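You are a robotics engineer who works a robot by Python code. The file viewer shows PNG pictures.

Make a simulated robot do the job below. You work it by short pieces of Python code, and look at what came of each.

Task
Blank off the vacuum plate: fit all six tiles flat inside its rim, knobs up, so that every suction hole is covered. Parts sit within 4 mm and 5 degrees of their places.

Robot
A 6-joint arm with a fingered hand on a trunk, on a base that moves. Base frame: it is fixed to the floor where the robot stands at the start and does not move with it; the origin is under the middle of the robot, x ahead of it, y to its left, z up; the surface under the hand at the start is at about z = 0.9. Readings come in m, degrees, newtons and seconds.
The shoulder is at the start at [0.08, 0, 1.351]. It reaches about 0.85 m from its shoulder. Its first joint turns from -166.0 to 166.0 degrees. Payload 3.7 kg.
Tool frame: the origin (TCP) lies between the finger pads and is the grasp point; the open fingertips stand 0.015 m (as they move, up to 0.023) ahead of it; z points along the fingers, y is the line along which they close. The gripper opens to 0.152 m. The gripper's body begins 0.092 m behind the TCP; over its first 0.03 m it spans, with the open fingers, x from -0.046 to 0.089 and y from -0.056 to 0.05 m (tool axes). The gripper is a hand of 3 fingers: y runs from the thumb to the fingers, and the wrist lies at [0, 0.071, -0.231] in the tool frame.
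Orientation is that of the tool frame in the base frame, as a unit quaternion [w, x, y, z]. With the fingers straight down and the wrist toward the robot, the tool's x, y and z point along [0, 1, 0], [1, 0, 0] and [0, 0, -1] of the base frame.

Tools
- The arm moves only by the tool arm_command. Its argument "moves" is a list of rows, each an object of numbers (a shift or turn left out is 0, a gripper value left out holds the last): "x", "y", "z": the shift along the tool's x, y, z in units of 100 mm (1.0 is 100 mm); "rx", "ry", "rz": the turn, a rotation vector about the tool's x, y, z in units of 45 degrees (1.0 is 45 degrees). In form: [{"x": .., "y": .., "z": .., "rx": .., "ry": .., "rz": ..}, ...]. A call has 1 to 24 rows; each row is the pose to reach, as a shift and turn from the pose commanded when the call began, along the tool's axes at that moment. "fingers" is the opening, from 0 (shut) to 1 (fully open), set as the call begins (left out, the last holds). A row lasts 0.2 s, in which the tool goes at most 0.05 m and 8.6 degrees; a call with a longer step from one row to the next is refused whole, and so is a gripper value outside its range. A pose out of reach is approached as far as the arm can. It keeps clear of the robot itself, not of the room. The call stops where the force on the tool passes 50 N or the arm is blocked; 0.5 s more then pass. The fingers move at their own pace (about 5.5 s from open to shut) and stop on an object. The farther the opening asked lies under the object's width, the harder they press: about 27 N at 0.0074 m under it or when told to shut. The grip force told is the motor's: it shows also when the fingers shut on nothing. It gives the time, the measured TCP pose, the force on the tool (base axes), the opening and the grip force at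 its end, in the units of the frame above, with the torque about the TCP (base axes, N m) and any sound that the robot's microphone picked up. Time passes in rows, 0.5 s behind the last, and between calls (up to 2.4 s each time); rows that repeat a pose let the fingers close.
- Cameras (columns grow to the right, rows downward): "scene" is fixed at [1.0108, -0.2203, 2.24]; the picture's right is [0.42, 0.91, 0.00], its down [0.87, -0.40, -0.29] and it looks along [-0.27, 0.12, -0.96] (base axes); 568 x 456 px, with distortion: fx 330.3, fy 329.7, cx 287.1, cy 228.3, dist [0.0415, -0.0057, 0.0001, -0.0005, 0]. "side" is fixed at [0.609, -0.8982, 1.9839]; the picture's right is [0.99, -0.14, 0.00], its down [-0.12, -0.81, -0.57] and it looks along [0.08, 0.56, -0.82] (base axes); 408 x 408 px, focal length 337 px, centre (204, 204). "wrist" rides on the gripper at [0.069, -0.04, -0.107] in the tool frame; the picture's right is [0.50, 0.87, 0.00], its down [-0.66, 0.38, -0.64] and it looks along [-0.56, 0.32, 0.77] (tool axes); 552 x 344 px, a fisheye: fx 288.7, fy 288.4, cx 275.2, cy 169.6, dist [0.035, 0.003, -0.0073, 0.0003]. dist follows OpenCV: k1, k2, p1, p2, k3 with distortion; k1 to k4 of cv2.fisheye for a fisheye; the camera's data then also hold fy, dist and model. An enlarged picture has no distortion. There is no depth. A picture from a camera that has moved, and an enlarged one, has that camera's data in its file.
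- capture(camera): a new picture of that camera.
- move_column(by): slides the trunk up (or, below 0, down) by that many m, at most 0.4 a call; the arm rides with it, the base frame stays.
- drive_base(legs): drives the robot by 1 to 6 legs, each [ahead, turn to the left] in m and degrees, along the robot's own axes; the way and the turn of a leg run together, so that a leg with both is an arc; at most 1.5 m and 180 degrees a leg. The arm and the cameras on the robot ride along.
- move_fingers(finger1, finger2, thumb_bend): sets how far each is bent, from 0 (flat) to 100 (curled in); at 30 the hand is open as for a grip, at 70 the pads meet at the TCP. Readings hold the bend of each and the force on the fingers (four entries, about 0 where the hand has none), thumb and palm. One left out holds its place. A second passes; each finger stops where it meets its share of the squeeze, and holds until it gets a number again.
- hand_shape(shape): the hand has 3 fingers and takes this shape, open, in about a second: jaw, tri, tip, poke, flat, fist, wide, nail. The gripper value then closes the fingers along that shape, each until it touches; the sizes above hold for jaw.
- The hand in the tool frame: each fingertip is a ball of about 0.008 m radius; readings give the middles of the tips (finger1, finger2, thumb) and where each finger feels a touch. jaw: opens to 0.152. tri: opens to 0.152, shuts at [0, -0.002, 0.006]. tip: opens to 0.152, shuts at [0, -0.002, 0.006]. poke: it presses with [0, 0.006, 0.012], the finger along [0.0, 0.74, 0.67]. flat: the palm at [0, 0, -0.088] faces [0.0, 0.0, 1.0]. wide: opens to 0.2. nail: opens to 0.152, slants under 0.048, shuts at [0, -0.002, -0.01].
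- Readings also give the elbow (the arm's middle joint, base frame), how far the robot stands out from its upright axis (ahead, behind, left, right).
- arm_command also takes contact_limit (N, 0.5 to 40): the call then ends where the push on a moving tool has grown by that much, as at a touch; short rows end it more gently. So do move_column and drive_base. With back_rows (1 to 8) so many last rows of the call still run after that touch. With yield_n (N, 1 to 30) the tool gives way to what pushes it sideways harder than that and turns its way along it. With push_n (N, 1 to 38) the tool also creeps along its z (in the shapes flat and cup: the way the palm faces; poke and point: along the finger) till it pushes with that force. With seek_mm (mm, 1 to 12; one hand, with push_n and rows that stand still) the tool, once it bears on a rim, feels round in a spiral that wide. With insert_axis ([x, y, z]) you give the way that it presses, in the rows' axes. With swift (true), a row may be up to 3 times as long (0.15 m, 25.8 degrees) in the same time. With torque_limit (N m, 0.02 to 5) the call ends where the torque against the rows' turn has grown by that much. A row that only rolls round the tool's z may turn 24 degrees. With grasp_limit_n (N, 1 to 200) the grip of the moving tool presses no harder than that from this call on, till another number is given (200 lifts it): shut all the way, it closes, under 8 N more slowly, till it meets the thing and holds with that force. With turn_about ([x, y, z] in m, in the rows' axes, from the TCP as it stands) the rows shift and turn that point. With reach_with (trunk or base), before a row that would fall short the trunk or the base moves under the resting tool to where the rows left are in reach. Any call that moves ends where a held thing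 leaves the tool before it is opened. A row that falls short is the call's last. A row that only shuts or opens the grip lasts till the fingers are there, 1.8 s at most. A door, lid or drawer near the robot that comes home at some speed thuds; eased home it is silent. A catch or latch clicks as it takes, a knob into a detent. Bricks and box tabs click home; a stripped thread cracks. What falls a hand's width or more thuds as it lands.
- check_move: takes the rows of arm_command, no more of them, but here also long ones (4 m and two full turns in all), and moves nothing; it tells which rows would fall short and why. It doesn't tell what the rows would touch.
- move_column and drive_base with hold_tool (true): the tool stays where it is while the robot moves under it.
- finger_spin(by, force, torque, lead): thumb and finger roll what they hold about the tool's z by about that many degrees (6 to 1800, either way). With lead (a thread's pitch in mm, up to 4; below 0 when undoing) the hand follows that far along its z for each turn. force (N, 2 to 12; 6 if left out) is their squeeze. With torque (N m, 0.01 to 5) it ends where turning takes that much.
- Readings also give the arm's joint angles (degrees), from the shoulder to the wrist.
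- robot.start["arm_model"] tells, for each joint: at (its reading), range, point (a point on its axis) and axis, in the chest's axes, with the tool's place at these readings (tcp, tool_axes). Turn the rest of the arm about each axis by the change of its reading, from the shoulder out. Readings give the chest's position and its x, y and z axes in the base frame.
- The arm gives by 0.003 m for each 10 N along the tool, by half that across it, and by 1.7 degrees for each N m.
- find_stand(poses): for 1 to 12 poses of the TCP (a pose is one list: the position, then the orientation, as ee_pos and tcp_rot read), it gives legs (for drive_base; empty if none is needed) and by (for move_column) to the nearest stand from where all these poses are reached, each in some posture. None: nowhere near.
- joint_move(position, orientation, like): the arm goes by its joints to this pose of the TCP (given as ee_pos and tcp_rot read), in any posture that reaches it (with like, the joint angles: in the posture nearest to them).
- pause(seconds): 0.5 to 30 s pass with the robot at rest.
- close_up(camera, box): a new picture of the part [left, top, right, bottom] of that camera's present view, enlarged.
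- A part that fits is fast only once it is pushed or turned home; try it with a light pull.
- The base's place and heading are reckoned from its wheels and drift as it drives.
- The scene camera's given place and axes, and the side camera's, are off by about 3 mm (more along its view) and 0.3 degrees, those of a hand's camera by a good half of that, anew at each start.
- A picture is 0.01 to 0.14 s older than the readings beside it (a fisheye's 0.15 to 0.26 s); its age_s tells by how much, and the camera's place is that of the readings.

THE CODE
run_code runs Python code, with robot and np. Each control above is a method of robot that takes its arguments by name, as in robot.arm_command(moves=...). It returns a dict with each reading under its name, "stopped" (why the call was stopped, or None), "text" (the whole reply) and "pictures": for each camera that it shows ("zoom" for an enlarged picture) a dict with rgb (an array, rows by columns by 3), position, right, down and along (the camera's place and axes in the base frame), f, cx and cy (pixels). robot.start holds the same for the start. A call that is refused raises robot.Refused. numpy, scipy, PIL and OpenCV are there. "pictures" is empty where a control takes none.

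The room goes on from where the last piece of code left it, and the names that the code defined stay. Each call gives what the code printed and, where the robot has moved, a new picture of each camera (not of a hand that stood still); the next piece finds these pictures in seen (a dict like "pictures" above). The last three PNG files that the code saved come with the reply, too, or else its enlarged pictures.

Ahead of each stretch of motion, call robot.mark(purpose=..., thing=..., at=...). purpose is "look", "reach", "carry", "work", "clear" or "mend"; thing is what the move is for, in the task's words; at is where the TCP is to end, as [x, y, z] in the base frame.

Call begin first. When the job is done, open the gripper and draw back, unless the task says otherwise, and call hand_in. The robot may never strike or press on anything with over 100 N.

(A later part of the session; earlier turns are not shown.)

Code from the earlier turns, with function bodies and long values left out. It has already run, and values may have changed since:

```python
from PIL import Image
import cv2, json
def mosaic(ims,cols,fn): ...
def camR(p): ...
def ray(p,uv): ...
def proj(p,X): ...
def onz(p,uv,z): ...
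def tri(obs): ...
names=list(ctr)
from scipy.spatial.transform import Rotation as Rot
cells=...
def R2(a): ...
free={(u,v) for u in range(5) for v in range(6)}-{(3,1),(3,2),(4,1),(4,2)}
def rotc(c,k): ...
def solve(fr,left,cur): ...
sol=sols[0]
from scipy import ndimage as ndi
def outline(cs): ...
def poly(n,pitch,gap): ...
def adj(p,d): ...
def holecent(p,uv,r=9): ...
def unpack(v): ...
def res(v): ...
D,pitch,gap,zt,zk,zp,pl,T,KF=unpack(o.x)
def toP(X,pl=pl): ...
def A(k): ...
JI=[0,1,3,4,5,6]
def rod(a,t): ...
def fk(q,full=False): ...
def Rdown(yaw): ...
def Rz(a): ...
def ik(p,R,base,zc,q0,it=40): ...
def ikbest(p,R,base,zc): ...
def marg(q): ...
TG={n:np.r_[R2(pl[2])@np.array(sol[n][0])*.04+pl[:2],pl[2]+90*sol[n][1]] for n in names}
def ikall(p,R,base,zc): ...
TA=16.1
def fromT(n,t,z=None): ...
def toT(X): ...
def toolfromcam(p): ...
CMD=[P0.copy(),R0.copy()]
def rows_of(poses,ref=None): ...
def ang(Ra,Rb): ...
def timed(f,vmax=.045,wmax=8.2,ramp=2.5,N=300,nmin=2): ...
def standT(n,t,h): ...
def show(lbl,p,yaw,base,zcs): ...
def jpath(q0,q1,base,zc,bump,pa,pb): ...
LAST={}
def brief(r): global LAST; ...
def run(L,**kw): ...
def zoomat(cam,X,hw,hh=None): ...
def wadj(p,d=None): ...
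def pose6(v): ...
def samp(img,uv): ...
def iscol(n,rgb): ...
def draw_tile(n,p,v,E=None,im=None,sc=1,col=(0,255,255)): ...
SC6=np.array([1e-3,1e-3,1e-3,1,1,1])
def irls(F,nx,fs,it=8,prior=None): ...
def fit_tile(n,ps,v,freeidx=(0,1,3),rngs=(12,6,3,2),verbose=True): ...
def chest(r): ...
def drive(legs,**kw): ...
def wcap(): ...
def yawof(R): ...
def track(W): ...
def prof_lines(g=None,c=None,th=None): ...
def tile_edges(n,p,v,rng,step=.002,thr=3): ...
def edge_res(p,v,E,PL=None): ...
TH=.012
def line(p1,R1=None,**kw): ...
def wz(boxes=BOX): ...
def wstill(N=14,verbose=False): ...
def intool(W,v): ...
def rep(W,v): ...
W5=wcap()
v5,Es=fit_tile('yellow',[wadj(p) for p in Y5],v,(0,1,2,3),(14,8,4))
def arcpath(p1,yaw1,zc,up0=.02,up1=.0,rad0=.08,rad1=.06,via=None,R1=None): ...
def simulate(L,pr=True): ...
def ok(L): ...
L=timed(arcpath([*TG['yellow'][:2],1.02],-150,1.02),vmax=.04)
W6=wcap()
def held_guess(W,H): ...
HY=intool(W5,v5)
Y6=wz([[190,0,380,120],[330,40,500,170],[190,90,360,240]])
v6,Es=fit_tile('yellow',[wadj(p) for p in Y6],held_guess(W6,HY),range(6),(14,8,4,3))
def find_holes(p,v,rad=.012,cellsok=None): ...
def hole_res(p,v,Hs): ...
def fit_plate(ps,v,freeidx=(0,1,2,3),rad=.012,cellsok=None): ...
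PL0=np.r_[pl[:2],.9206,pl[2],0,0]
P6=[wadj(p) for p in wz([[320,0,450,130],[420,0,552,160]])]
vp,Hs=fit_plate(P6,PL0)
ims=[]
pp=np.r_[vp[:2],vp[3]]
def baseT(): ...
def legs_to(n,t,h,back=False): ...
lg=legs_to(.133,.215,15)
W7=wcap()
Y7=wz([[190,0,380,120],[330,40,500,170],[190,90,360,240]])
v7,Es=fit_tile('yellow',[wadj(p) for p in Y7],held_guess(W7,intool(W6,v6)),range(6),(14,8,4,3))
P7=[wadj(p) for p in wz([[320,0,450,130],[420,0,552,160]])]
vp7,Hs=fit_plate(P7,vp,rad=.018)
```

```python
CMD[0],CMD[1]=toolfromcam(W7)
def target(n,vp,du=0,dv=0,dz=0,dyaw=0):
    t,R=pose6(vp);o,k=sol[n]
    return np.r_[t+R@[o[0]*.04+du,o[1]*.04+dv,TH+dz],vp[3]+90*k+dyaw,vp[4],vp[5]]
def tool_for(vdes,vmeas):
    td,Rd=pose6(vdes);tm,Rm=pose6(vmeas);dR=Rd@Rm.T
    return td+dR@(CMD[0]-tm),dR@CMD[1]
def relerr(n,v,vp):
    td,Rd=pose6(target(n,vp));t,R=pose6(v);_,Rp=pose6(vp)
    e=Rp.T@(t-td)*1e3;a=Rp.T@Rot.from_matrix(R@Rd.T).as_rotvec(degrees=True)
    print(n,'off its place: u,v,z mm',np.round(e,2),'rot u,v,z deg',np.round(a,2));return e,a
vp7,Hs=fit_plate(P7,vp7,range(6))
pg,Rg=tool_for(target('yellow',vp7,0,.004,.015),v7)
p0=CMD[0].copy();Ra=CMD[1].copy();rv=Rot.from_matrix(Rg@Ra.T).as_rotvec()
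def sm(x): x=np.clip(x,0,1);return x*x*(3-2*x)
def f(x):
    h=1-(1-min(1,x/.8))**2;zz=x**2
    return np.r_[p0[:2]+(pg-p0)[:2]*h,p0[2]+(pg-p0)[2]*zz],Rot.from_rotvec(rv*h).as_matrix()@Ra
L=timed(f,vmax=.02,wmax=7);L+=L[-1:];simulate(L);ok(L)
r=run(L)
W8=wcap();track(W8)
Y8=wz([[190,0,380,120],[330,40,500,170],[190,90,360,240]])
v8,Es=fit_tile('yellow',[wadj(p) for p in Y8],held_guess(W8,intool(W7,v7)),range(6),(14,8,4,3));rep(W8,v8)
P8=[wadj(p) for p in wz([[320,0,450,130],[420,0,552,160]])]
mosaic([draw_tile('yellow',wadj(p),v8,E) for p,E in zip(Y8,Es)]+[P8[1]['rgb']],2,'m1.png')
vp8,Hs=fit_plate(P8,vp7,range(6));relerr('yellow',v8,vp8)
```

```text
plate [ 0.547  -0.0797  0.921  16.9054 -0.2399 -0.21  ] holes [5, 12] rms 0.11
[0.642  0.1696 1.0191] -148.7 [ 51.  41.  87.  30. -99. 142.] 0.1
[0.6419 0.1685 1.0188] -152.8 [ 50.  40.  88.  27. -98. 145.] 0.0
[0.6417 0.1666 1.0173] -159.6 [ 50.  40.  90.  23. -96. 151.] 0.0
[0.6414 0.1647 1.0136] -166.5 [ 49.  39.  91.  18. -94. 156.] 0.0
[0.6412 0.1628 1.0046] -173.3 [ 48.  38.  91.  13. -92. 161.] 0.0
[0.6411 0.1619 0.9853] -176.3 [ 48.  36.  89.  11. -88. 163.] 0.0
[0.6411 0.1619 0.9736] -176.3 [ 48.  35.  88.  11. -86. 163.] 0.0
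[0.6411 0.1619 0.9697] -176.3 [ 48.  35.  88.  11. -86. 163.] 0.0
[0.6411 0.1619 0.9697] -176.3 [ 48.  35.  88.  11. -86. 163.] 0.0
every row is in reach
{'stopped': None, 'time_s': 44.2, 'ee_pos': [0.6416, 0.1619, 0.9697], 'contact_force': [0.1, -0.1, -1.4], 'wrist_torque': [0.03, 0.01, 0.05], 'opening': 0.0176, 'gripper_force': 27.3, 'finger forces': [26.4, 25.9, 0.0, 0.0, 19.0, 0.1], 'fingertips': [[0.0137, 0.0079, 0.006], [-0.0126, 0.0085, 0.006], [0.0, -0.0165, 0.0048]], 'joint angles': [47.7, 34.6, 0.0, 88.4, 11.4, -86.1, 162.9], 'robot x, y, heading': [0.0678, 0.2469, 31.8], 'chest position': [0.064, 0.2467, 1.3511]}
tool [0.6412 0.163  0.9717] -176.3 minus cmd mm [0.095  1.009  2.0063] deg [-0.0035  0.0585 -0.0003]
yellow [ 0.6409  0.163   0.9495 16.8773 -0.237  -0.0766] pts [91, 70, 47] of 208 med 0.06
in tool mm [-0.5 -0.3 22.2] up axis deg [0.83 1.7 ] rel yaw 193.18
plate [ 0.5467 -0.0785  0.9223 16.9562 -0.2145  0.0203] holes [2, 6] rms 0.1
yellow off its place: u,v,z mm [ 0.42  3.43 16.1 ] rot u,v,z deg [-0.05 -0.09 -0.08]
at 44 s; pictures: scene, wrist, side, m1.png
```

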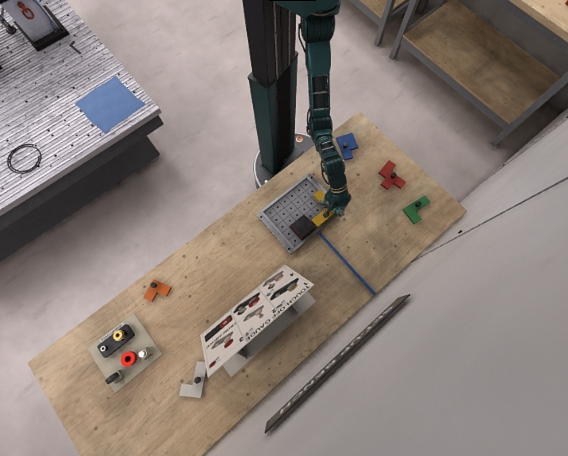

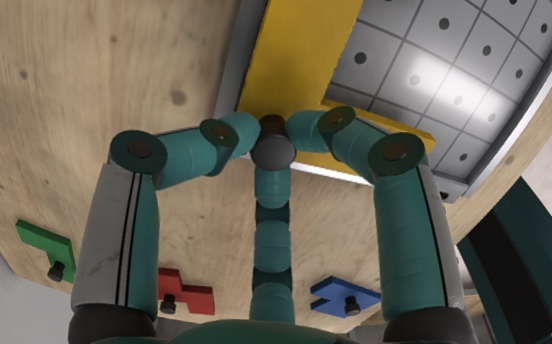

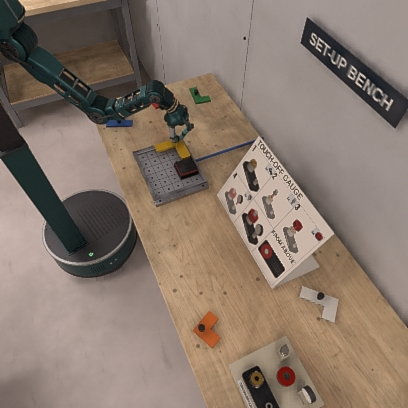

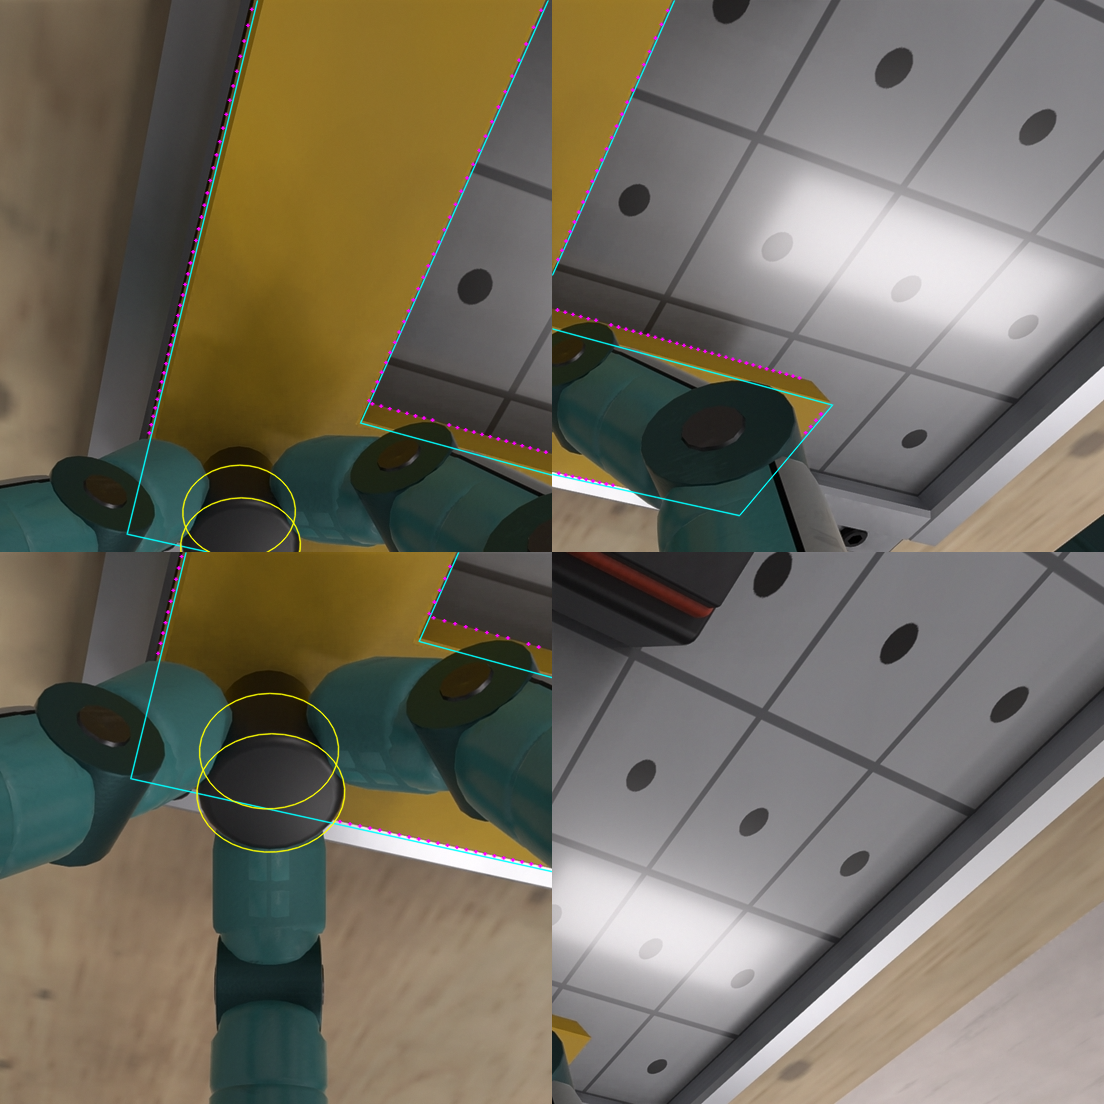

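```python
def run(L,**kw):
    r=robot.arm_command(moves=rows_of(L),**kw);brief(r)
    for l in r['text'].split('\n'):
        if 'sound' in l or 'heard' in l or 'mean force' in l:print(l)
    if r['stopped'] is None: CMD[0],CMD[1]=L[-1][0].copy(),L[-1][1].copy()
    else:
        p,R=toolfromcam(wcap());CMD[0]=(p+np.array(r['ee_pos']))/2;CMD[1]=L[-1][1].copy() if ang(R,L[-1][1])<1 else R
    return r
def lower_rows(n,v,vp,du=0,dv=0,over=.0012,first=.003,step=.004):
    pg,Rg=tool_for(target(n,vp,du,dv,-over),v);up=pose6(vp)[1][:,2];h=(CMD[0]-pg)@up
    k=int(np.ceil((h-first)/step));return [(pg+up*x,Rg) for x in np.linspace(h-first,0,k+1)]
# where the left tiles lie in the present frame
def carry_over(x,vp):
    a=vp[3]-pl[2];return np.r_[R2(a)@(np.array(x[:2])-pl[:2])+vp[:2],vp[2]-.0086,x[2]+a,0,0]
TN={}
for n in('blue','red','green'):
    g=carry_over(T[n],vp8);c=wadj(zoomat('wrist',g[:3],40));print(g);TN[n],E=fit_tile(n,[c],g,(0,1,3),(20,12,6,3))
L=lower_rows('yellow',v8,vp8);L+=L[-1:]
r=run(L,contact_limit=7)
W9=wcap();track(W9)
Y9=wz([[190,0,380,120],[330,40,500,170],[190,90,360,240]])
v9,Es=fit_tile('yellow',[wadj(p) for p in Y9],held_guess(W9,intool(W8,v8)),range(6),(14,8,4,3));rep(W9,v9)
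P9=[wadj(p) for p in wz([[320,0,450,130],[420,0,552,160]])]
mosaic([draw_tile('yellow',wadj(p),v9,E) for p,E in zip(Y9,Es)]+[zoomat('side',np.r_[TG['yellow'][:2],.93]-[0.02,.04,0],30)['rgb']],2,'m1.png')
vp9,Hs=fit_plate(P9,vp8,range(6));relerr('yellow',v9,vp9)
```

```text
[ 0.3856  0.3517  0.9137 -5.5513  0.      0.    ]
blue [ 0.3866  0.3497  0.9137 -5.4319  0.      0.    ] pts [73] of 155 med 1.23
[ 0.6021  0.4769  0.9137 26.3544  0.      0.    ]
red [ 0.6016  0.4745  0.9137 26.8019  0.      0.    ] pts [63] of 92 med 0.23
[0.761  0.5085 0.9137 8.9233 0.     0.    ]
green [0.7592 0.5048 0.9137 8.9504 0.     0.    ] pts [95] of 140 med 1.08
{'stopped': None, 'time_s': 46.0, 'ee_pos': [0.6415, 0.1604, 0.9543], 'contact_force': [1.4, 0.2, 2.3], 'wrist_torque': [0.03, -0.02, 0.02], 'opening': 0.0175, 'gripper_force': 27.2, 'finger forces': [26.7, 25.8, 0.1, 0.0, 19.1, 0.0], 'fingertips': [[0.0137, 0.0079, 0.006], [-0.0126, 0.0085, 0.006], [0.0, -0.0165, 0.0048]], 'joint angles': [48.0, 33.5, 0.0, 86.6, 11.6, -83.2, 162.0], 'robot x, y, heading': [0.0678, 0.2469, 31.8], 'chest position': [0.0637, 0.2466, 1.3511]}
tool [0.6416 0.1608 0.9548] -176.21 minus cmd mm [-0.1047  2.3628  2.3538] deg [-0.105  -0.1068  0.0069]
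yellow [ 0.6409  0.1609  0.932  16.9608  0.102   0.2996] pts [90, 69, 45] of 204 med 0.12
in tool mm [-0.6  0.1 22.8] up axis deg [1.27 1.29] rel yaw 193.18
plate [ 0.5477 -0.0779  0.922  17.0013 -0.2771  0.0431] holes [2, 6] rms 0.14
yellow off its place: u,v,z mm [-1.07  1.04 -0.75] rot u,v,z deg [ 0.44  0.13 -0.04]
at 46 s; pictures: scene, wrist, side, m1.png
```

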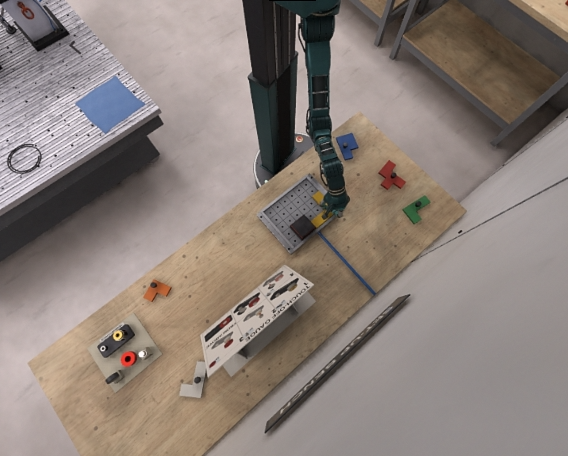

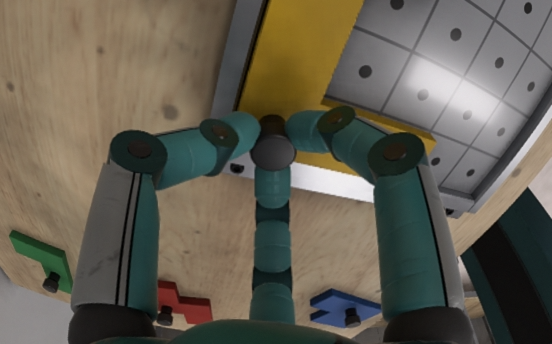

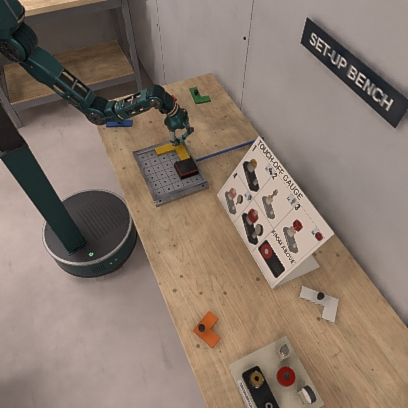

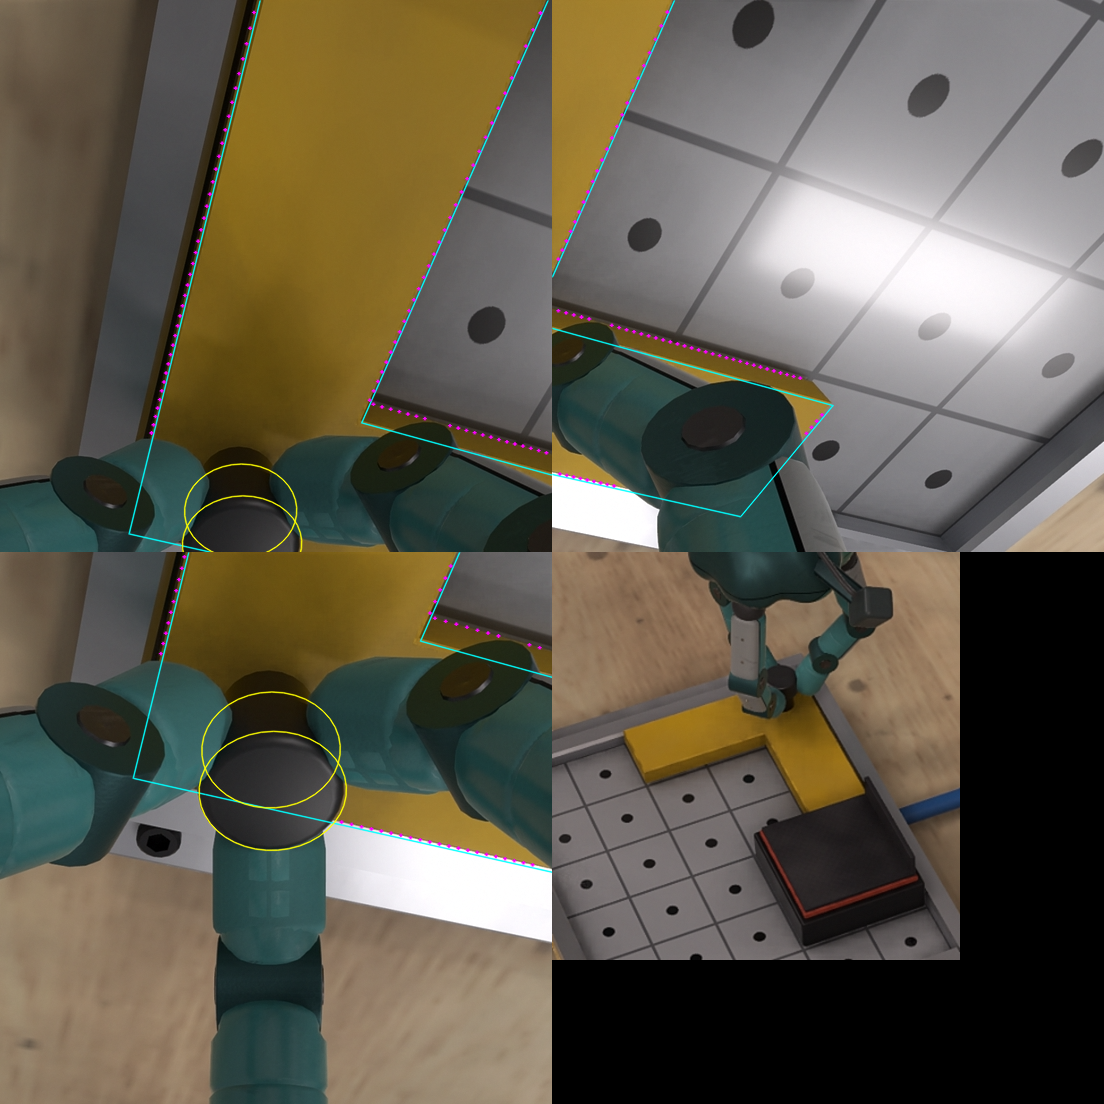

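```python
def cellsof(n):
    o,k=sol[n];return {(x+o[0],y+o[1]) for x,y in rotc(cells[n],k)}
def find_holes2(p,v,cellsok):
    t,R=pose6(v);g=ndi.gaussian_filter(p['rgb'].astype(float),(.7,.7,0));H,W=g.shape[:2];out=[]
    an=np.linspace(0,2*np.pi,32,endpoint=False);rr=np.arange(.0015,.0061,.0001);U=np.c_[np.cos(an),np.sin(an)]
    for c in cellsok:
        cc=np.array(c)*.04
        if (R@np.r_[cc,0]+t-p['position'])@p['along']<.03:continue
        m=cc+U[:,None]*rr[None,:,None];uv=proj(p,np.c_[m.reshape(-1,2),np.zeros(m.size//2)]@R.T+t).reshape(32,-1,2)
        if uv.min()<1 or uv[...,0].max()>W-2 or uv[...,1].max()>H-2:continue
        d=ndi.gaussian_filter1d(samp(g,uv).mean(2),2,axis=1,order=1);k=d.argmax(1);Q=U*rr[k][:,None]
        x=np.linalg.lstsq(np.c_[2*Q,np.ones(32)],(Q**2).sum(1),rcond=None)[0];r_=np.sqrt(x[2]+x[0]**2+x[1]**2);e=np.linalg.norm(Q-x[:2],axis=1)-r_
        if .0032<r_<.0043 and e.std()<.00015: out.append((c,proj(p,R@np.r_[cc+x[:2],0]+t)[0],r_))
    return out
def find_lines(p,v,cellsok):
    t,R=pose6(v);g=ndi.gaussian_filter(p['rgb'].astype(float),(.7,.7,0));H,W=g.shape[:2];M=[];Tn=[];UV=[];S=np.arange(-.003,.00301,.0001)
    for c in cellsok:
        for nn in((1,0),(0,1)):
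            if (c[0]+nn[0],c[1]+nn[1]) not in cellsok:continue
            n3=np.array([*nn,0.]);d=np.array([nn[1],nn[0],0.])
            for a in np.arange(-.015,.0151,.005):
                m=np.r_[np.array(c)*.04,0]+n3*.02+d*a
                if (R@m+t-p['position'])@p['along']<.03:continue
                uv=proj(p,(m+S[:,None]*n3)@R.T+t)
                if uv.min()<1 or uv[:,0].max()>W-2 or uv[:,1].max()>H-2:continue
                col=samp(g,uv)
                if (np.ptp(col,axis=1)/col.max(1)).max()>.25:continue
                dd=ndi.gaussian_filter1d(col.mean(1),1.5,order=1);i,j=dd.argmin(),dd.argmax()
                if 12<=j-i<=26 and min(-dd[i],dd[j])>.8 and .5<-dd[i]/dd[j]<2:
                    M.append(m);Tn.append(d);UV.append((uv[i]+uv[j])/2)
    return np.array(M).reshape(-1,3),np.array(Tn).reshape(-1,3),np.array(UV).reshape(-1,2),np.zeros(len(M),int)
Z0=np.zeros((1,2))
def plate_obs(ps,v,ok_): return [(find_holes2(p,v,ok_),find_lines(p,v,ok_)) for p in ps]
def plate_res(ps,v,O): return np.concatenate([np.r_[hole_res(p,v,h)*2,edge_res(p,v,E,Z0)] for p,(h,E) in zip(ps,O)])
def fit_plate2(ps,v,ok_,freeidx=range(6)):
    v=np.array(v,float);fi=list(freeidx)
    for _ in range(2):
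        O=plate_obs(ps,v,ok_)
        def F(x):
            w_=v.copy();w_[fi]+=x*SC6[fi];return plate_res(ps,w_,O)
        x,r=irls(F,len(fi),.5);v[fi]+=x*SC6[fi]
    print('plate',v,[(len(h),len(E[0])) for h,E in O],'med',round(float(np.median(np.abs(r))),2));return v,O
ok_=free-cellsof('yellow')
for Ps,Ys,v_,vp_ in((P8,Y8,v8,vp8),(P9,Y9,v9,vp9)):
    q_,O=fit_plate2(Ps+[wadj(p) for p in Ys],vp_,ok_);relerr('yellow',v_,q_)
vp9=q_
def rect(p,vp,z,box=(-.035,.195,-.035,.235),res_=.00025,grid=True):
    t,R=pose6(vp);us=np.arange(box[1],box[0],-res_);vs=np.arange(box[3],box[2],-res_);U,V=np.meshgrid(us,vs,indexing='ij')
    X=np.c_[U.ravel(),V.ravel(),np.full(U.size,z)]@R.T+t;uv=proj(p,X).reshape(*U.shape,2).astype(np.float32)
    im=cv2.remap(p['rgb'],uv[...,0],uv[...,1],cv2.INTER_CUBIC)
    if grid:
        for u in np.arange(-.02,.181,.04):
            for v in np.arange(-.02,.221,.04):
                cv2.drawMarker(im,(int(round((box[3]-v)/res_)),int(round((box[1]-u)/res_))),(0,255,255),cv2.MARKER_CROSS,24,1)
    return im
mosaic([rect(wadj(Y9[0]),vp9,z,(.11,.2,.125,.215),.00015) for z in(0,.006)],2,'m1.png')
```

```text
plate [ 0.5466 -0.0785  0.9222 16.9394 -0.1749  0.0463] [(3, 41), (8, 108), (1, 5), (7, 80), (0, 0)] med 0.17
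yellow off its place: u,v,z mm [ 0.46  3.51 16.15] rot u,v,z deg [-0.1  -0.1  -0.06]
plate [ 0.5476 -0.0779  0.9217 16.9559 -0.1697  0.0454] [(3, 34), (7, 105), (1, 5), (7, 77), (0, 0)] med 0.18
yellow off its place: u,v,z mm [-1.12  1.18 -0.95] rot u,v,z deg [0.33 0.16 0.01]
at 46 s; pictures: m1.png
```

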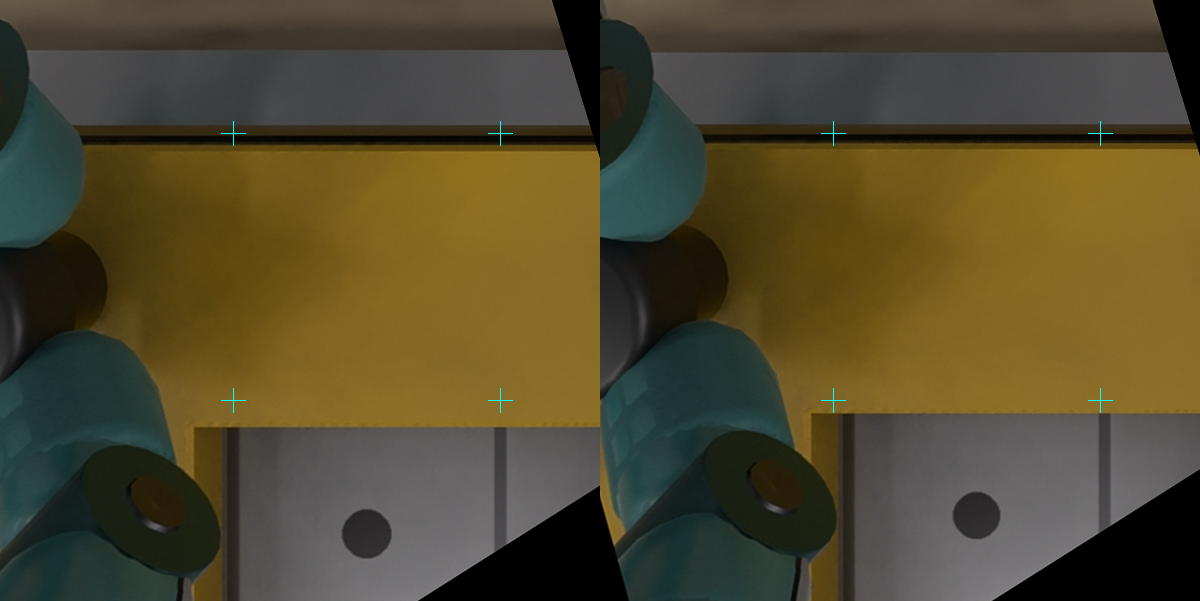

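```python
BT=[[190,0,380,120],[330,40,500,170],[190,90,360,240]];BP=[[320,0,450,130],[420,0,552,160]]
placed=[]
def measure(n,H,vp,bt=BT,bp=BP,show=True,cov=True,rngs=(14,8,4,3)):
    W=wcap();track(W);Ys=[wadj(p) for p in wz(bt)];Ps=[wadj(p) for p in wz(bp)]
    v,Es=fit_tile(n,Ys,held_guess(W,H),range(6),rngs);rep(W,v)
    ok_=set(free)
    for m in placed+([n] if cov else []): ok_-=cellsof(m)
    q,O=fit_plate2(Ps+Ys,vp,ok_);relerr(n,v,q)
    if show: mosaic([draw_tile(n,p,v,E) for p,E in zip(Ys,Es)]+[p['rgb'] for p in Ps],3,'m1.png')
    return dict(W=W,v=v,vp=q,H=intool(W,v),Ys=Ys,Ps=Ps)
robot.mark(purpose='work',thing='yellow tile',at=[.643,.160,.953])
Rp=pose6(vp9)[1];pg=CMD[0]+Rp@[.0017,0,.0004]
r=run([(pg,CMD[1])]*2)
m=measure('yellow',intool(W9,v9),vp9,show=False)
mosaic([rect(m['Ys'][0],m['vp'],z,(.11,.2,.125,.215),.00015) for z in(0,.006)],2,'m1.png')
```

```text
{'stopped': None, 'time_s': 46.9, 'ee_pos': [0.6418, 0.1602, 0.9542], 'contact_force': [-0.5, 0.8, 2.5], 'wrist_torque': [-0.01, 0.03, -0.01], 'opening': 0.0179, 'gripper_force': 27.3, 'finger forces': [27.3, 26.6, 0.0, 0.0, 19.3, 0.0], 'fingertips': [[0.0137, 0.0079, 0.006], [-0.0126, 0.0085, 0.006], [0.0, -0.0165, 0.0048]], 'joint angles': [48.1, 33.7, 0.0, 86.2, 11.6, -83.1, 162.0], 'robot x, y, heading': [0.0678, 0.2469, 31.8], 'chest position': [0.0645, 0.2474, 1.351]}
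tool [0.6419 0.1607 0.9545] -176.22 minus cmd mm [-1.4442  1.7253  1.7419] deg [-0.0762 -0.0422 -0.    ]
yellow [ 0.641   0.1608  0.9318 16.9526  0.1418  0.3135] pts [90, 69, 46] of 205 med 0.13
in tool mm [-0.6  0.2 22.7] up axis deg [1.28 1.34] rel yaw 193.17
plate [ 0.5476 -0.0779  0.9216 16.9622 -0.1789  0.0346] [(3, 34), (7, 105), (1, 4), (7, 77), (0, 0)] med 0.19
yellow off its place: u,v,z mm [-0.98  1.04 -0.93] rot u,v,z deg [ 0.39  0.17 -0.01]
at 47 s; pictures: scene, wrist, side, m1.png
```

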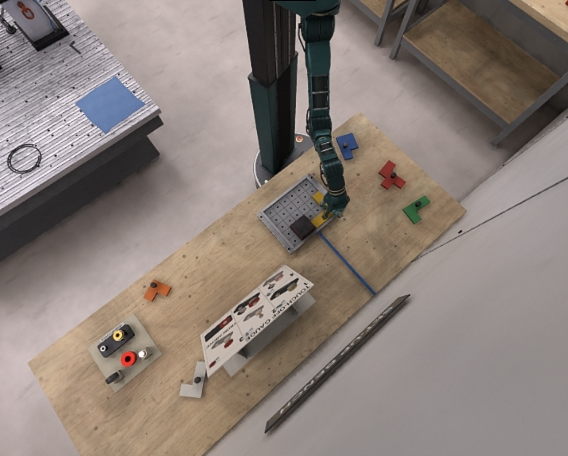

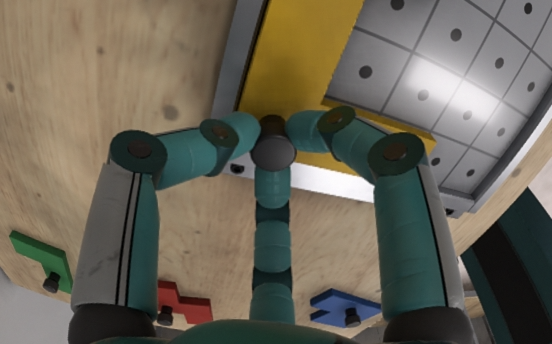

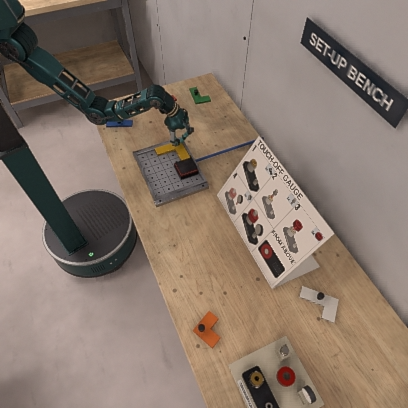

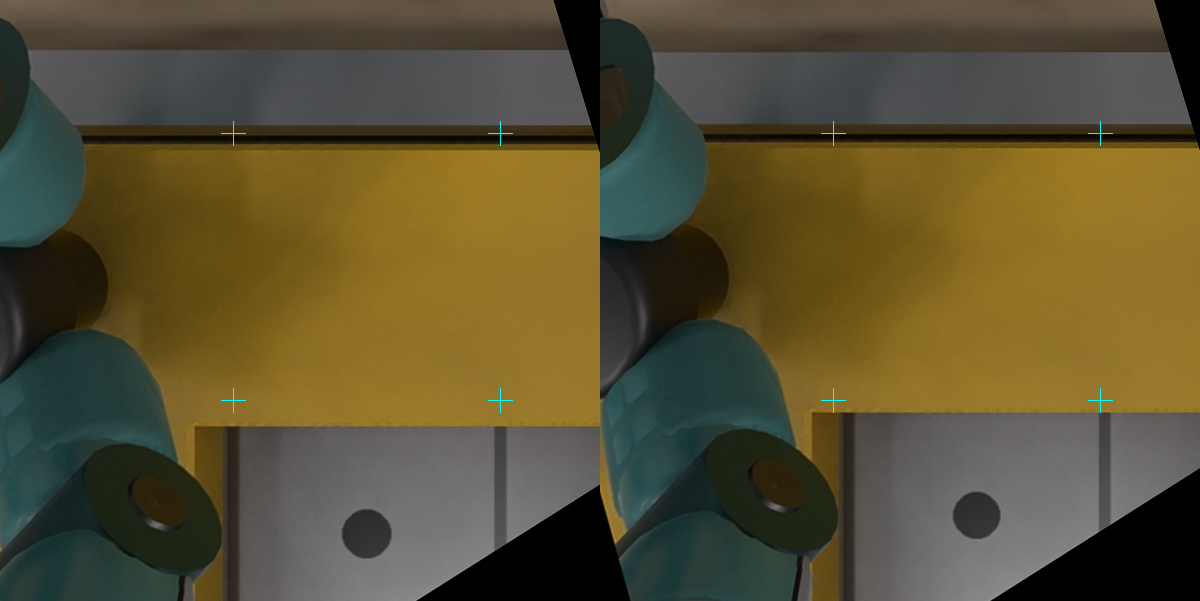

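```python
pg=CMD[0]+Rp@[.0008,.0010,.0012]
r=run([(pg,CMD[1])]*2)
m=measure('yellow',m['H'],m['vp'],show=False)
mosaic([rect(m['Ys'][0],m['vp'],z,(.11,.2,.125,.215),.00015) for z in(0,.006)],2,'m1.png')
```

```text
{'stopped': None, 'time_s': 47.8, 'ee_pos': [0.6428, 0.1602, 0.9543], 'contact_force': [-2.2, -0.3, -0.5], 'wrist_torque': [-0.03, 0.07, 0.01], 'opening': 0.0179, 'gripper_force': 26.9, 'finger forces': [27.4, 26.2, 0.0, 0.1, 17.9, 0.0], 'fingertips': [[0.0137, 0.0079, 0.006], [-0.0126, 0.0085, 0.006], [0.0, -0.0165, 0.0048]], 'joint angles': [47.9, 33.9, 0.0, 85.9, 11.5, -83.1, 162.2], 'robot x, y, heading': [0.0678, 0.2469, 31.8], 'chest position': [0.0648, 0.247, 1.351]}
tool [0.6427 0.1606 0.9553] -176.35 minus cmd mm [-1.1136  0.4782  1.3196] deg [-0.0545  0.1386 -0.1275]
yellow [ 0.6434  0.1605  0.9346 16.9351 -2.5124 -0.1088] pts [72, 61, 40] of 201 med 0.14
in tool mm [-0.2 -1.3 20.7] up axis deg [-1.43  1.77] rel yaw 193.28
plate [ 0.5466 -0.0782  0.9219 16.874  -0.1445  0.0923] [(3, 34), (7, 106), (1, 3), (7, 77), (0, 0)] med 0.18
yellow off its place: u,v,z mm [1.85 0.4  1.48] rot u,v,z deg [-2.32  0.5   0.06]
at 48 s; pictures: scene, wrist, side, m1.png
```

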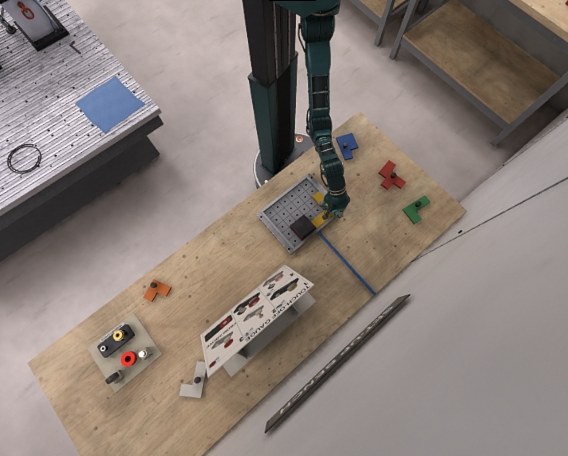

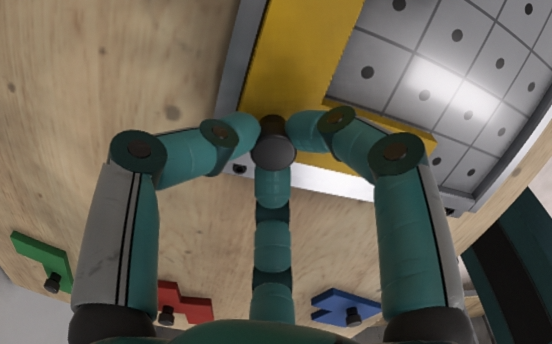

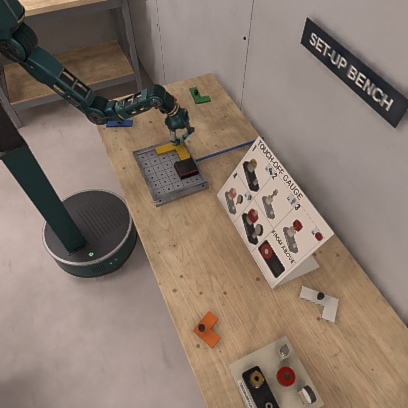

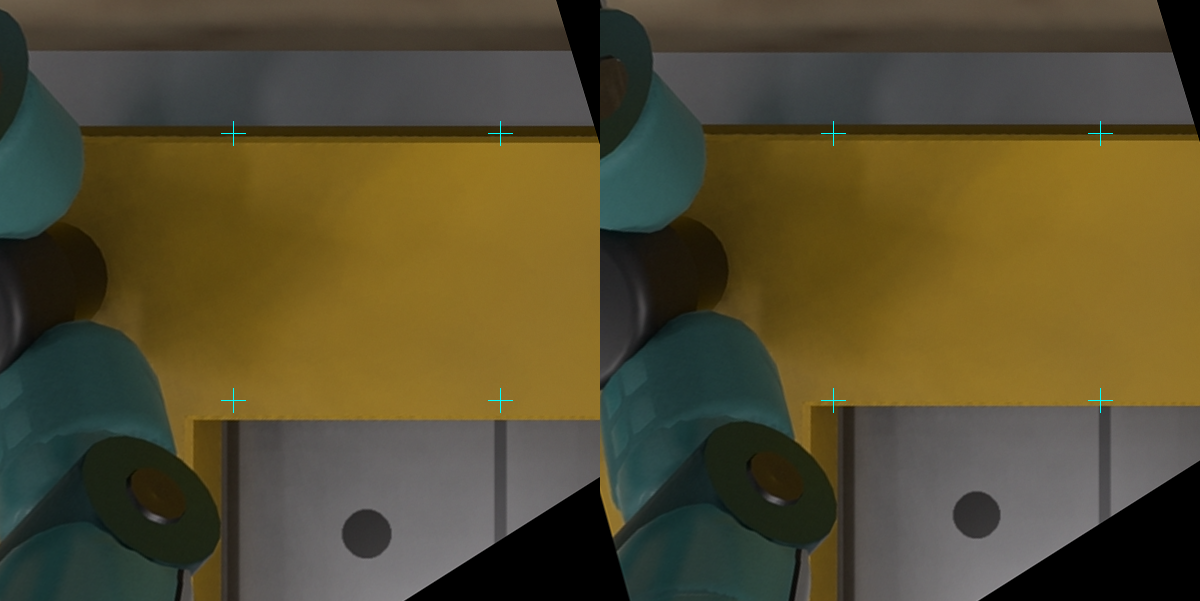

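```python
VP=vp9.copy();c_,h_=chest(LAST);SAa=(c_[0],c_[1],h_)
for n,yaw in(('blue',-155),('red',-146),('green',-150)):
    tg=target(n,VP);d_=(tg[3]-TN[n][3]+180)%360-180
    for zc in((1.39,1.41,1.43) if n!='green' else(1.18,1.22,1.26)):
        out=[]
        for p_,y_ in(([*TN[n][:2],.937],yaw),([*TN[n][:2],1.0],yaw),([*tg[:2],1.0],yaw+d_),([*tg[:2],.955],yaw+d_)):
            Q=ikbest(p_,Rdown(y_),SAa,zc);out.append([(np.round(q).astype(int).tolist(),np.round(fk(q,True)[2][2],2).tolist()) for q in Q])
        print(n,zc,*out)
```

```text
blue 1.39 [([23, -13, 137, 10, -85, 167], [0.04, 0.02, -0.34])] [([23, -5, 147, 10, -103, 170], [0.08, -0.0, -0.34])] [([67, 30, 93, 43, -111, 118], [0.16, -0.19, -0.28])] [([67, 28, 88, 41, -105, 112], [0.15, -0.17, -0.29])]
blue 1.41 [([23, -15, 134, 10, -80, 166], [0.03, 0.02, -0.34])] [([23, -8, 144, 10, -97, 169], [0.07, 0.01, -0.34])] [([67, 29, 91, 42, -108, 115], [0.16, -0.18, -0.28])] [([67, 27, 85, 41, -102, 110], [0.15, -0.17, -0.29])]
blue 1.43 [([23, -16, 130, 10, -75, 165], [0.02, 0.02, -0.34])] [([23, -11, 141, 10, -91, 168], [0.05, 0.01, -0.34])] [([67, 28, 89, 41, -106, 113], [0.15, -0.18, -0.29])] [([67, 26, 82, 40, -99, 107], [0.15, -0.17, -0.29])]
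red 1.39 [([12, 26, 87, 10, -74, 166], [0.26, -0.04, -0.29])] [([12, 30, 95, 9, -85, 168], [0.28, -0.04, -0.28])] [([72, 36, 82, 36, -97, 127], [0.15, -0.22, -0.25])] [([72, 34, 76, 35, -90, 122], [0.15, -0.21, -0.26])]
red 1.41 [([12, 25, 84, 10, -70, 165], [0.25, -0.04, -0.29])] [([12, 28, 93, 9, -82, 167], [0.27, -0.04, -0.28])] [([72, 35, 80, 35, -94, 125], [0.15, -0.21, -0.26])] [([72, 33, 73, 35, -87, 120], [0.15, -0.21, -0.27])]
red 1.43 [([12, 25, 80, 10, -66, 165], [0.25, -0.04, -0.3])] [([12, 27, 90, 9, -78, 167], [0.26, -0.04, -0.29])] [([72, 34, 77, 35, -91, 123], [0.15, -0.21, -0.26])] [([72, 33, 70, 36, -84, 118], [0.15, -0.2, -0.27])]
green 1.18 [([14, 72, 38, 8, -71, 168], [0.41, -0.08, -0.07])] [([14, 79, 36, 8, -76, 169], [0.41, -0.08, -0.03])] [] []
green 1.22 [([14, 69, 36, 9, -66, 167], [0.4, -0.08, -0.09])] [([14, 74, 38, 8, -73, 168], [0.41, -0.08, -0.06])] [] []
green 1.26 [([14, 68, 31, 9, -59, 166], [0.4, -0.08, -0.1])] [([14, 71, 38, 8, -69, 167], [0.4, -0.08, -0.08])] [] []
at 48 s; pictures: none, as the robot has not moved
```

```python
pb=TN['blue'][:2];tb=target('blue',VP)
print(robot.check_move(moves=rows_of([(np.r_[pb,1.0-.06],Rdown(-155)),(np.r_[pb,.936-.06],Rdown(-155)),(np.r_[tb[:2],1.0-.06],Rdown(-132.5))]))['text'])
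robot.mark(purpose='clear',thing='yellow tile',at=[.643,.160,1.015])
r=run([(CMD[0],CMD[1])]*2,fingers=.28)
def column(by,**kw):
    c0,_=chest(LAST);r=robot.move_column(by=by,**kw);brief(r)
    if not kw.get('hold_tool'):CMD[0]=CMD[0]+[0,0,chest(r)[0][2]-c0[2]]
    return r
assert r['opening']>.034
r=column(.06);placed.append('yellow')
W=wcap();track(W)
Ps=[wadj(p) for p in wz([[180,0,340,120],[320,0,450,130],[400,0,552,160]])]
q_,O=fit_plate2(Ps,VP,free-cellsof('yellow'))
v,Es=fit_tile('yellow',Ps,target('yellow',q_,dz=-.0005),(0,1,3),(8,4,3));relerr('yellow',v,q_)
mosaic([draw_tile('yellow',p,v,E) for p,E in zip(Ps,Es)],3,'m1.png')
L=timed(arcpath([*pb,.968],-155,CMD[0][2],up0=0,up1=0,rad1=.15),vmax=.045);L+=L[-1:];simulate(L);ok(L)
```

```text
every row is in reach
fingertips at the last pose, as now bent (base frame): [[0.544, 0.072, 0.935], [0.524, 0.091, 0.935], [0.55, 0.1, 0.936]]
{'stopped': None, 'time_s': 49.4, 'ee_pos': [0.642, 0.1596, 0.9543], 'contact_force': [-0.2, 0.3, -0.1], 'wrist_torque': [0.02, 0.01, 0.0], 'opening': 0.0433, 'gripper_force': 0.1, 'finger forces': [0.1, 0.0, 0.0, 0.1, 0.1, 0.1], 'fingertips': [[0.0258, 0.0146, 0.0066], [-0.0263, 0.0154, 0.0064], [0.0006, -0.0294, 0.0056]], 'joint angles': [47.9, 33.9, 0.0, 85.9, 11.5, -83.0, 162.1], 'robot x, y, heading': [0.0678, 0.2469, 31.8], 'chest position': [0.0653, 0.2477, 1.3504]}
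mean force: [-0.97, -0.05, -0.43]
{'stopped': None, 'time_s': 50.6, 'ee_pos': [0.6445, 0.161, 1.0144], 'contact_force': [1.0, 1.0, -0.5], 'wrist_torque': [0.01, -0.02, 0.0], 'opening': 0.0433, 'gripper_force': 0.0, 'finger forces': [0.0, 0.1, 0.0, 0.0, 0.1, 0.1], 'fingertips': [[0.0258, 0.0146, 0.0066], [-0.0263, 0.0154, 0.0064], [0.0006, -0.0294, 0.0056]], 'joint angles': [47.9, 33.9, 0.0, 85.9, 11.5, -83.0, 162.1], 'robot x, y, heading': [0.0678, 0.2469, 31.8], 'chest position': [0.0665, 0.2478, 1.4116]}
tool [0.6428 0.1597 1.0147] -176.31 minus cmd mm [-1.0493 -0.4699 -0.482 ] deg [-0.0638  0.0284 -0.0906]
plate [ 0.5464 -0.0794  0.9218 16.8928 -0.157   0.052 ] [(0, 1), (4, 71), (8, 117)] med 0.13
yellow [ 0.6415  0.1594  0.9325 16.9669 -0.157   0.052 ] pts [41, 55, 1] of 115 med 0.11
yellow off its place: u,v,z mm [ 0.36  0.83 -0.5 ] rot u,v,z deg [-0.    0.    0.07]
[0.6367 0.1654 1.0152] -175.6 [ 48.  33.  88.  12. -84. 162.] 0.0
[0.6152 0.1813 1.0152] -173.9 [ 47.  29.  95.  12. -88. 162.] 0.0
[0.5793 0.2077 1.0152] -170.9 [ 45.  23. 106.  13. -92. 162.] 0.0
[0.5435 0.2341 1.0152] -167.9 [ 43.  17. 115.  14. -96. 163.] 0.0
[0.5076 0.2605 1.0152] -165.0 [ 40.  12. 124.  14. -98. 163.] 0.0
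[0.4718 0.2869 1.014 ] -162.0 [  37.    6.  132.   14. -100.  164.] 0.0
[0.4362 0.3132 1.0091] -159.1 [  32.   -0.  138.   13. -100.  166.] 0.0
[0.4021 0.3383 0.9958] -156.3 [ 26.  -7. 141.  12. -96. 167.] 0.0
[0.3877 0.3489 0.9767] -155.1 [ 23. -12. 140.  10. -90. 167.] 0.0
[0.3866 0.3497 0.968 ] -155.0 [ 23. -13. 139.  10. -88. 167.] 0.0
[0.3866 0.3497 0.968 ] -155.0 [ 23. -13. 139.  10. -88. 167.] 0.0
every row is in reach
at 51 s; pictures: scene, wrist, side, m1.png
```

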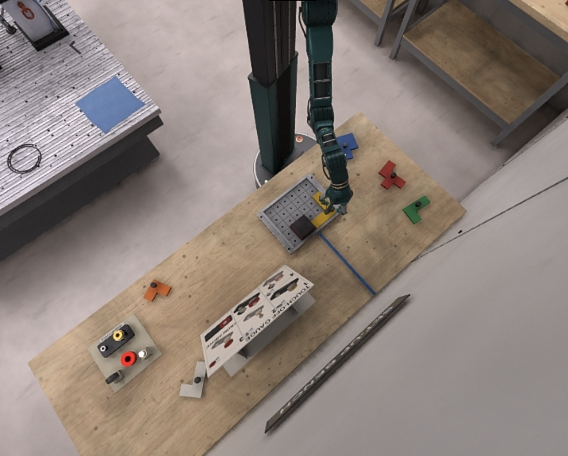

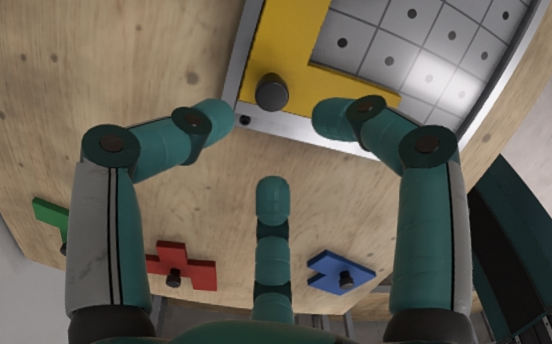

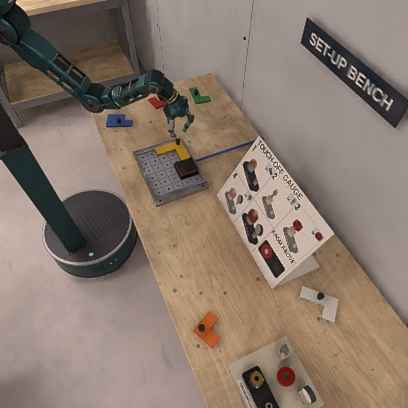

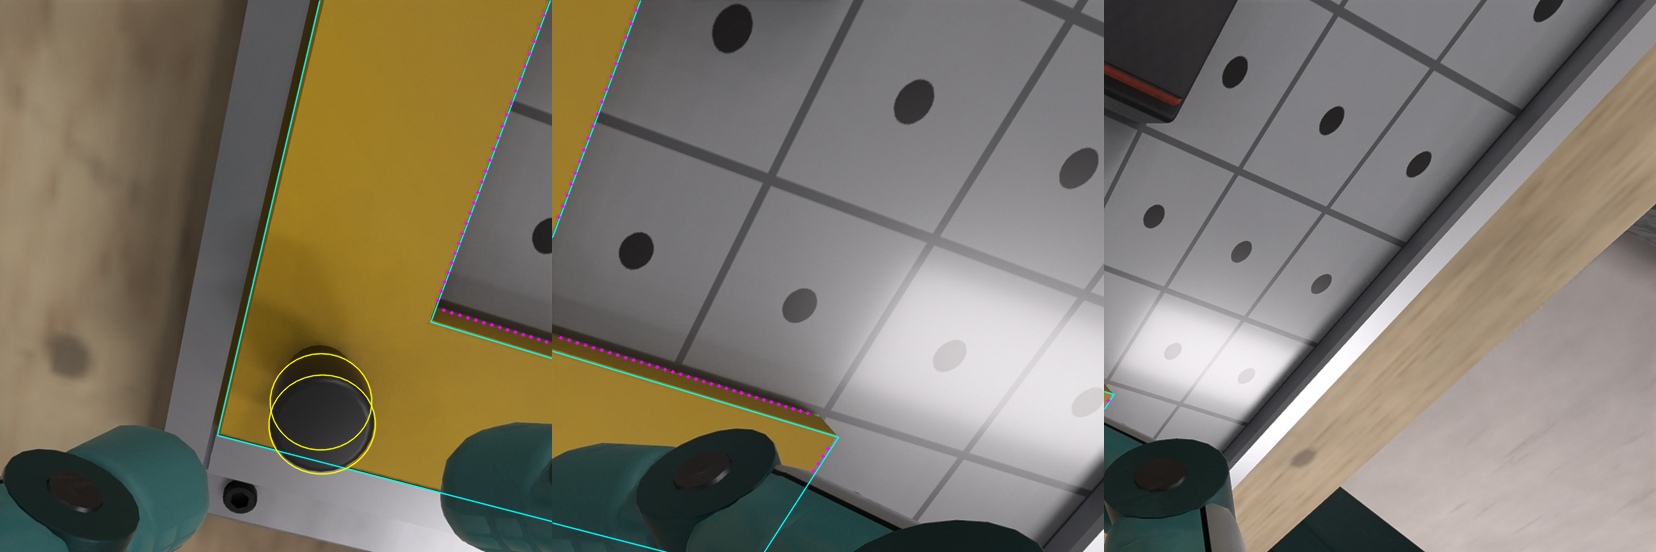

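```python
VP=q_.copy()
def locate(n,g,hw=None,free_=(0,1,2,3),save=True):
    W=wcap();Ww=wadj(W);v,E=fit_tile(n,[Ww],g,(0,1,3),(14,7,3),verbose=False)
    t,R=pose6(v);P=poly(n,.04,-.006);Q=np.concatenate([np.linspace(P[i],P[(i+1)%len(P)],6) for i in range(len(P))]);uv=proj(Ww,np.c_[Q,0*Q[:,0]]@R.T+t)
    b=np.r_[np.clip(uv.min(0)-4,0,[551,343]),np.clip(uv.max(0)+4,0,[552,344])].round().astype(int).tolist()
    c=wadj(wz([b])[0]);v,E=fit_tile(n,[c],v,free_,(10,6,3,2));rep(W,v)
    if save:Image.fromarray(draw_tile(n,c,v,E[0])).save('m1.png')
    return v,W
TN['blue'],W=locate('blue',TN['blue'])
pb=TN['blue'][:2]
L=timed(arcpath([*pb,.968],-155,CMD[0][2],up0=0,up1=0,rad1=.15),vmax=.045);L+=L[-1:];ok(L)
robot.mark(purpose='reach',thing='blue tile',at=[*map(float,pb),.936])
r=run(L)
vb,W=locate('blue',TN['blue']);track(W)
```

```text
blue [ 0.3837  0.3513  0.9117 -5.5287  0.      0.    ] pts [171] of 171 med 0.14
in tool mm [-210.   243.   106.3] up axis deg [1.1  1.71] rel yaw 170.78
every row is in reach
{'stopped': None, 'time_s': 53.0, 'ee_pos': [0.3826, 0.3537, 0.9684], 'contact_force': [0.1, 0.3, 0.4], 'wrist_torque': [-0.01, -0.02, -0.02], 'opening': 0.0433, 'gripper_force': 0.0, 'finger forces': [0.0, 0.0, 0.1, 0.0, 0.1, 0.1], 'fingertips': [[0.0258, 0.0146, 0.0066], [-0.0263, 0.0154, 0.0064], [0.0006, -0.0294, 0.0056]], 'joint angles': [21.2, -12.9, 0.0, 139.8, 9.2, -87.8, 168.4], 'robot x, y, heading': [0.0678, 0.2469, 31.8], 'chest position': [0.0666, 0.2478, 1.4116]}
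blue [ 0.3861  0.3523  0.9062 -5.4037  0.      0.    ] pts [151] of 151 med 0.15
in tool mm [ 2.7 -1.7 62.6] up axis deg [0.01 0.04] rel yaw 149.55
tool [0.3834 0.354  0.9688] -154.95 minus cmd mm [-0.2769  2.6254  0.7994] deg [-0.0204  0.0293  0.0491]
at 53 s; pictures: scene, wrist, side, m1.png
```

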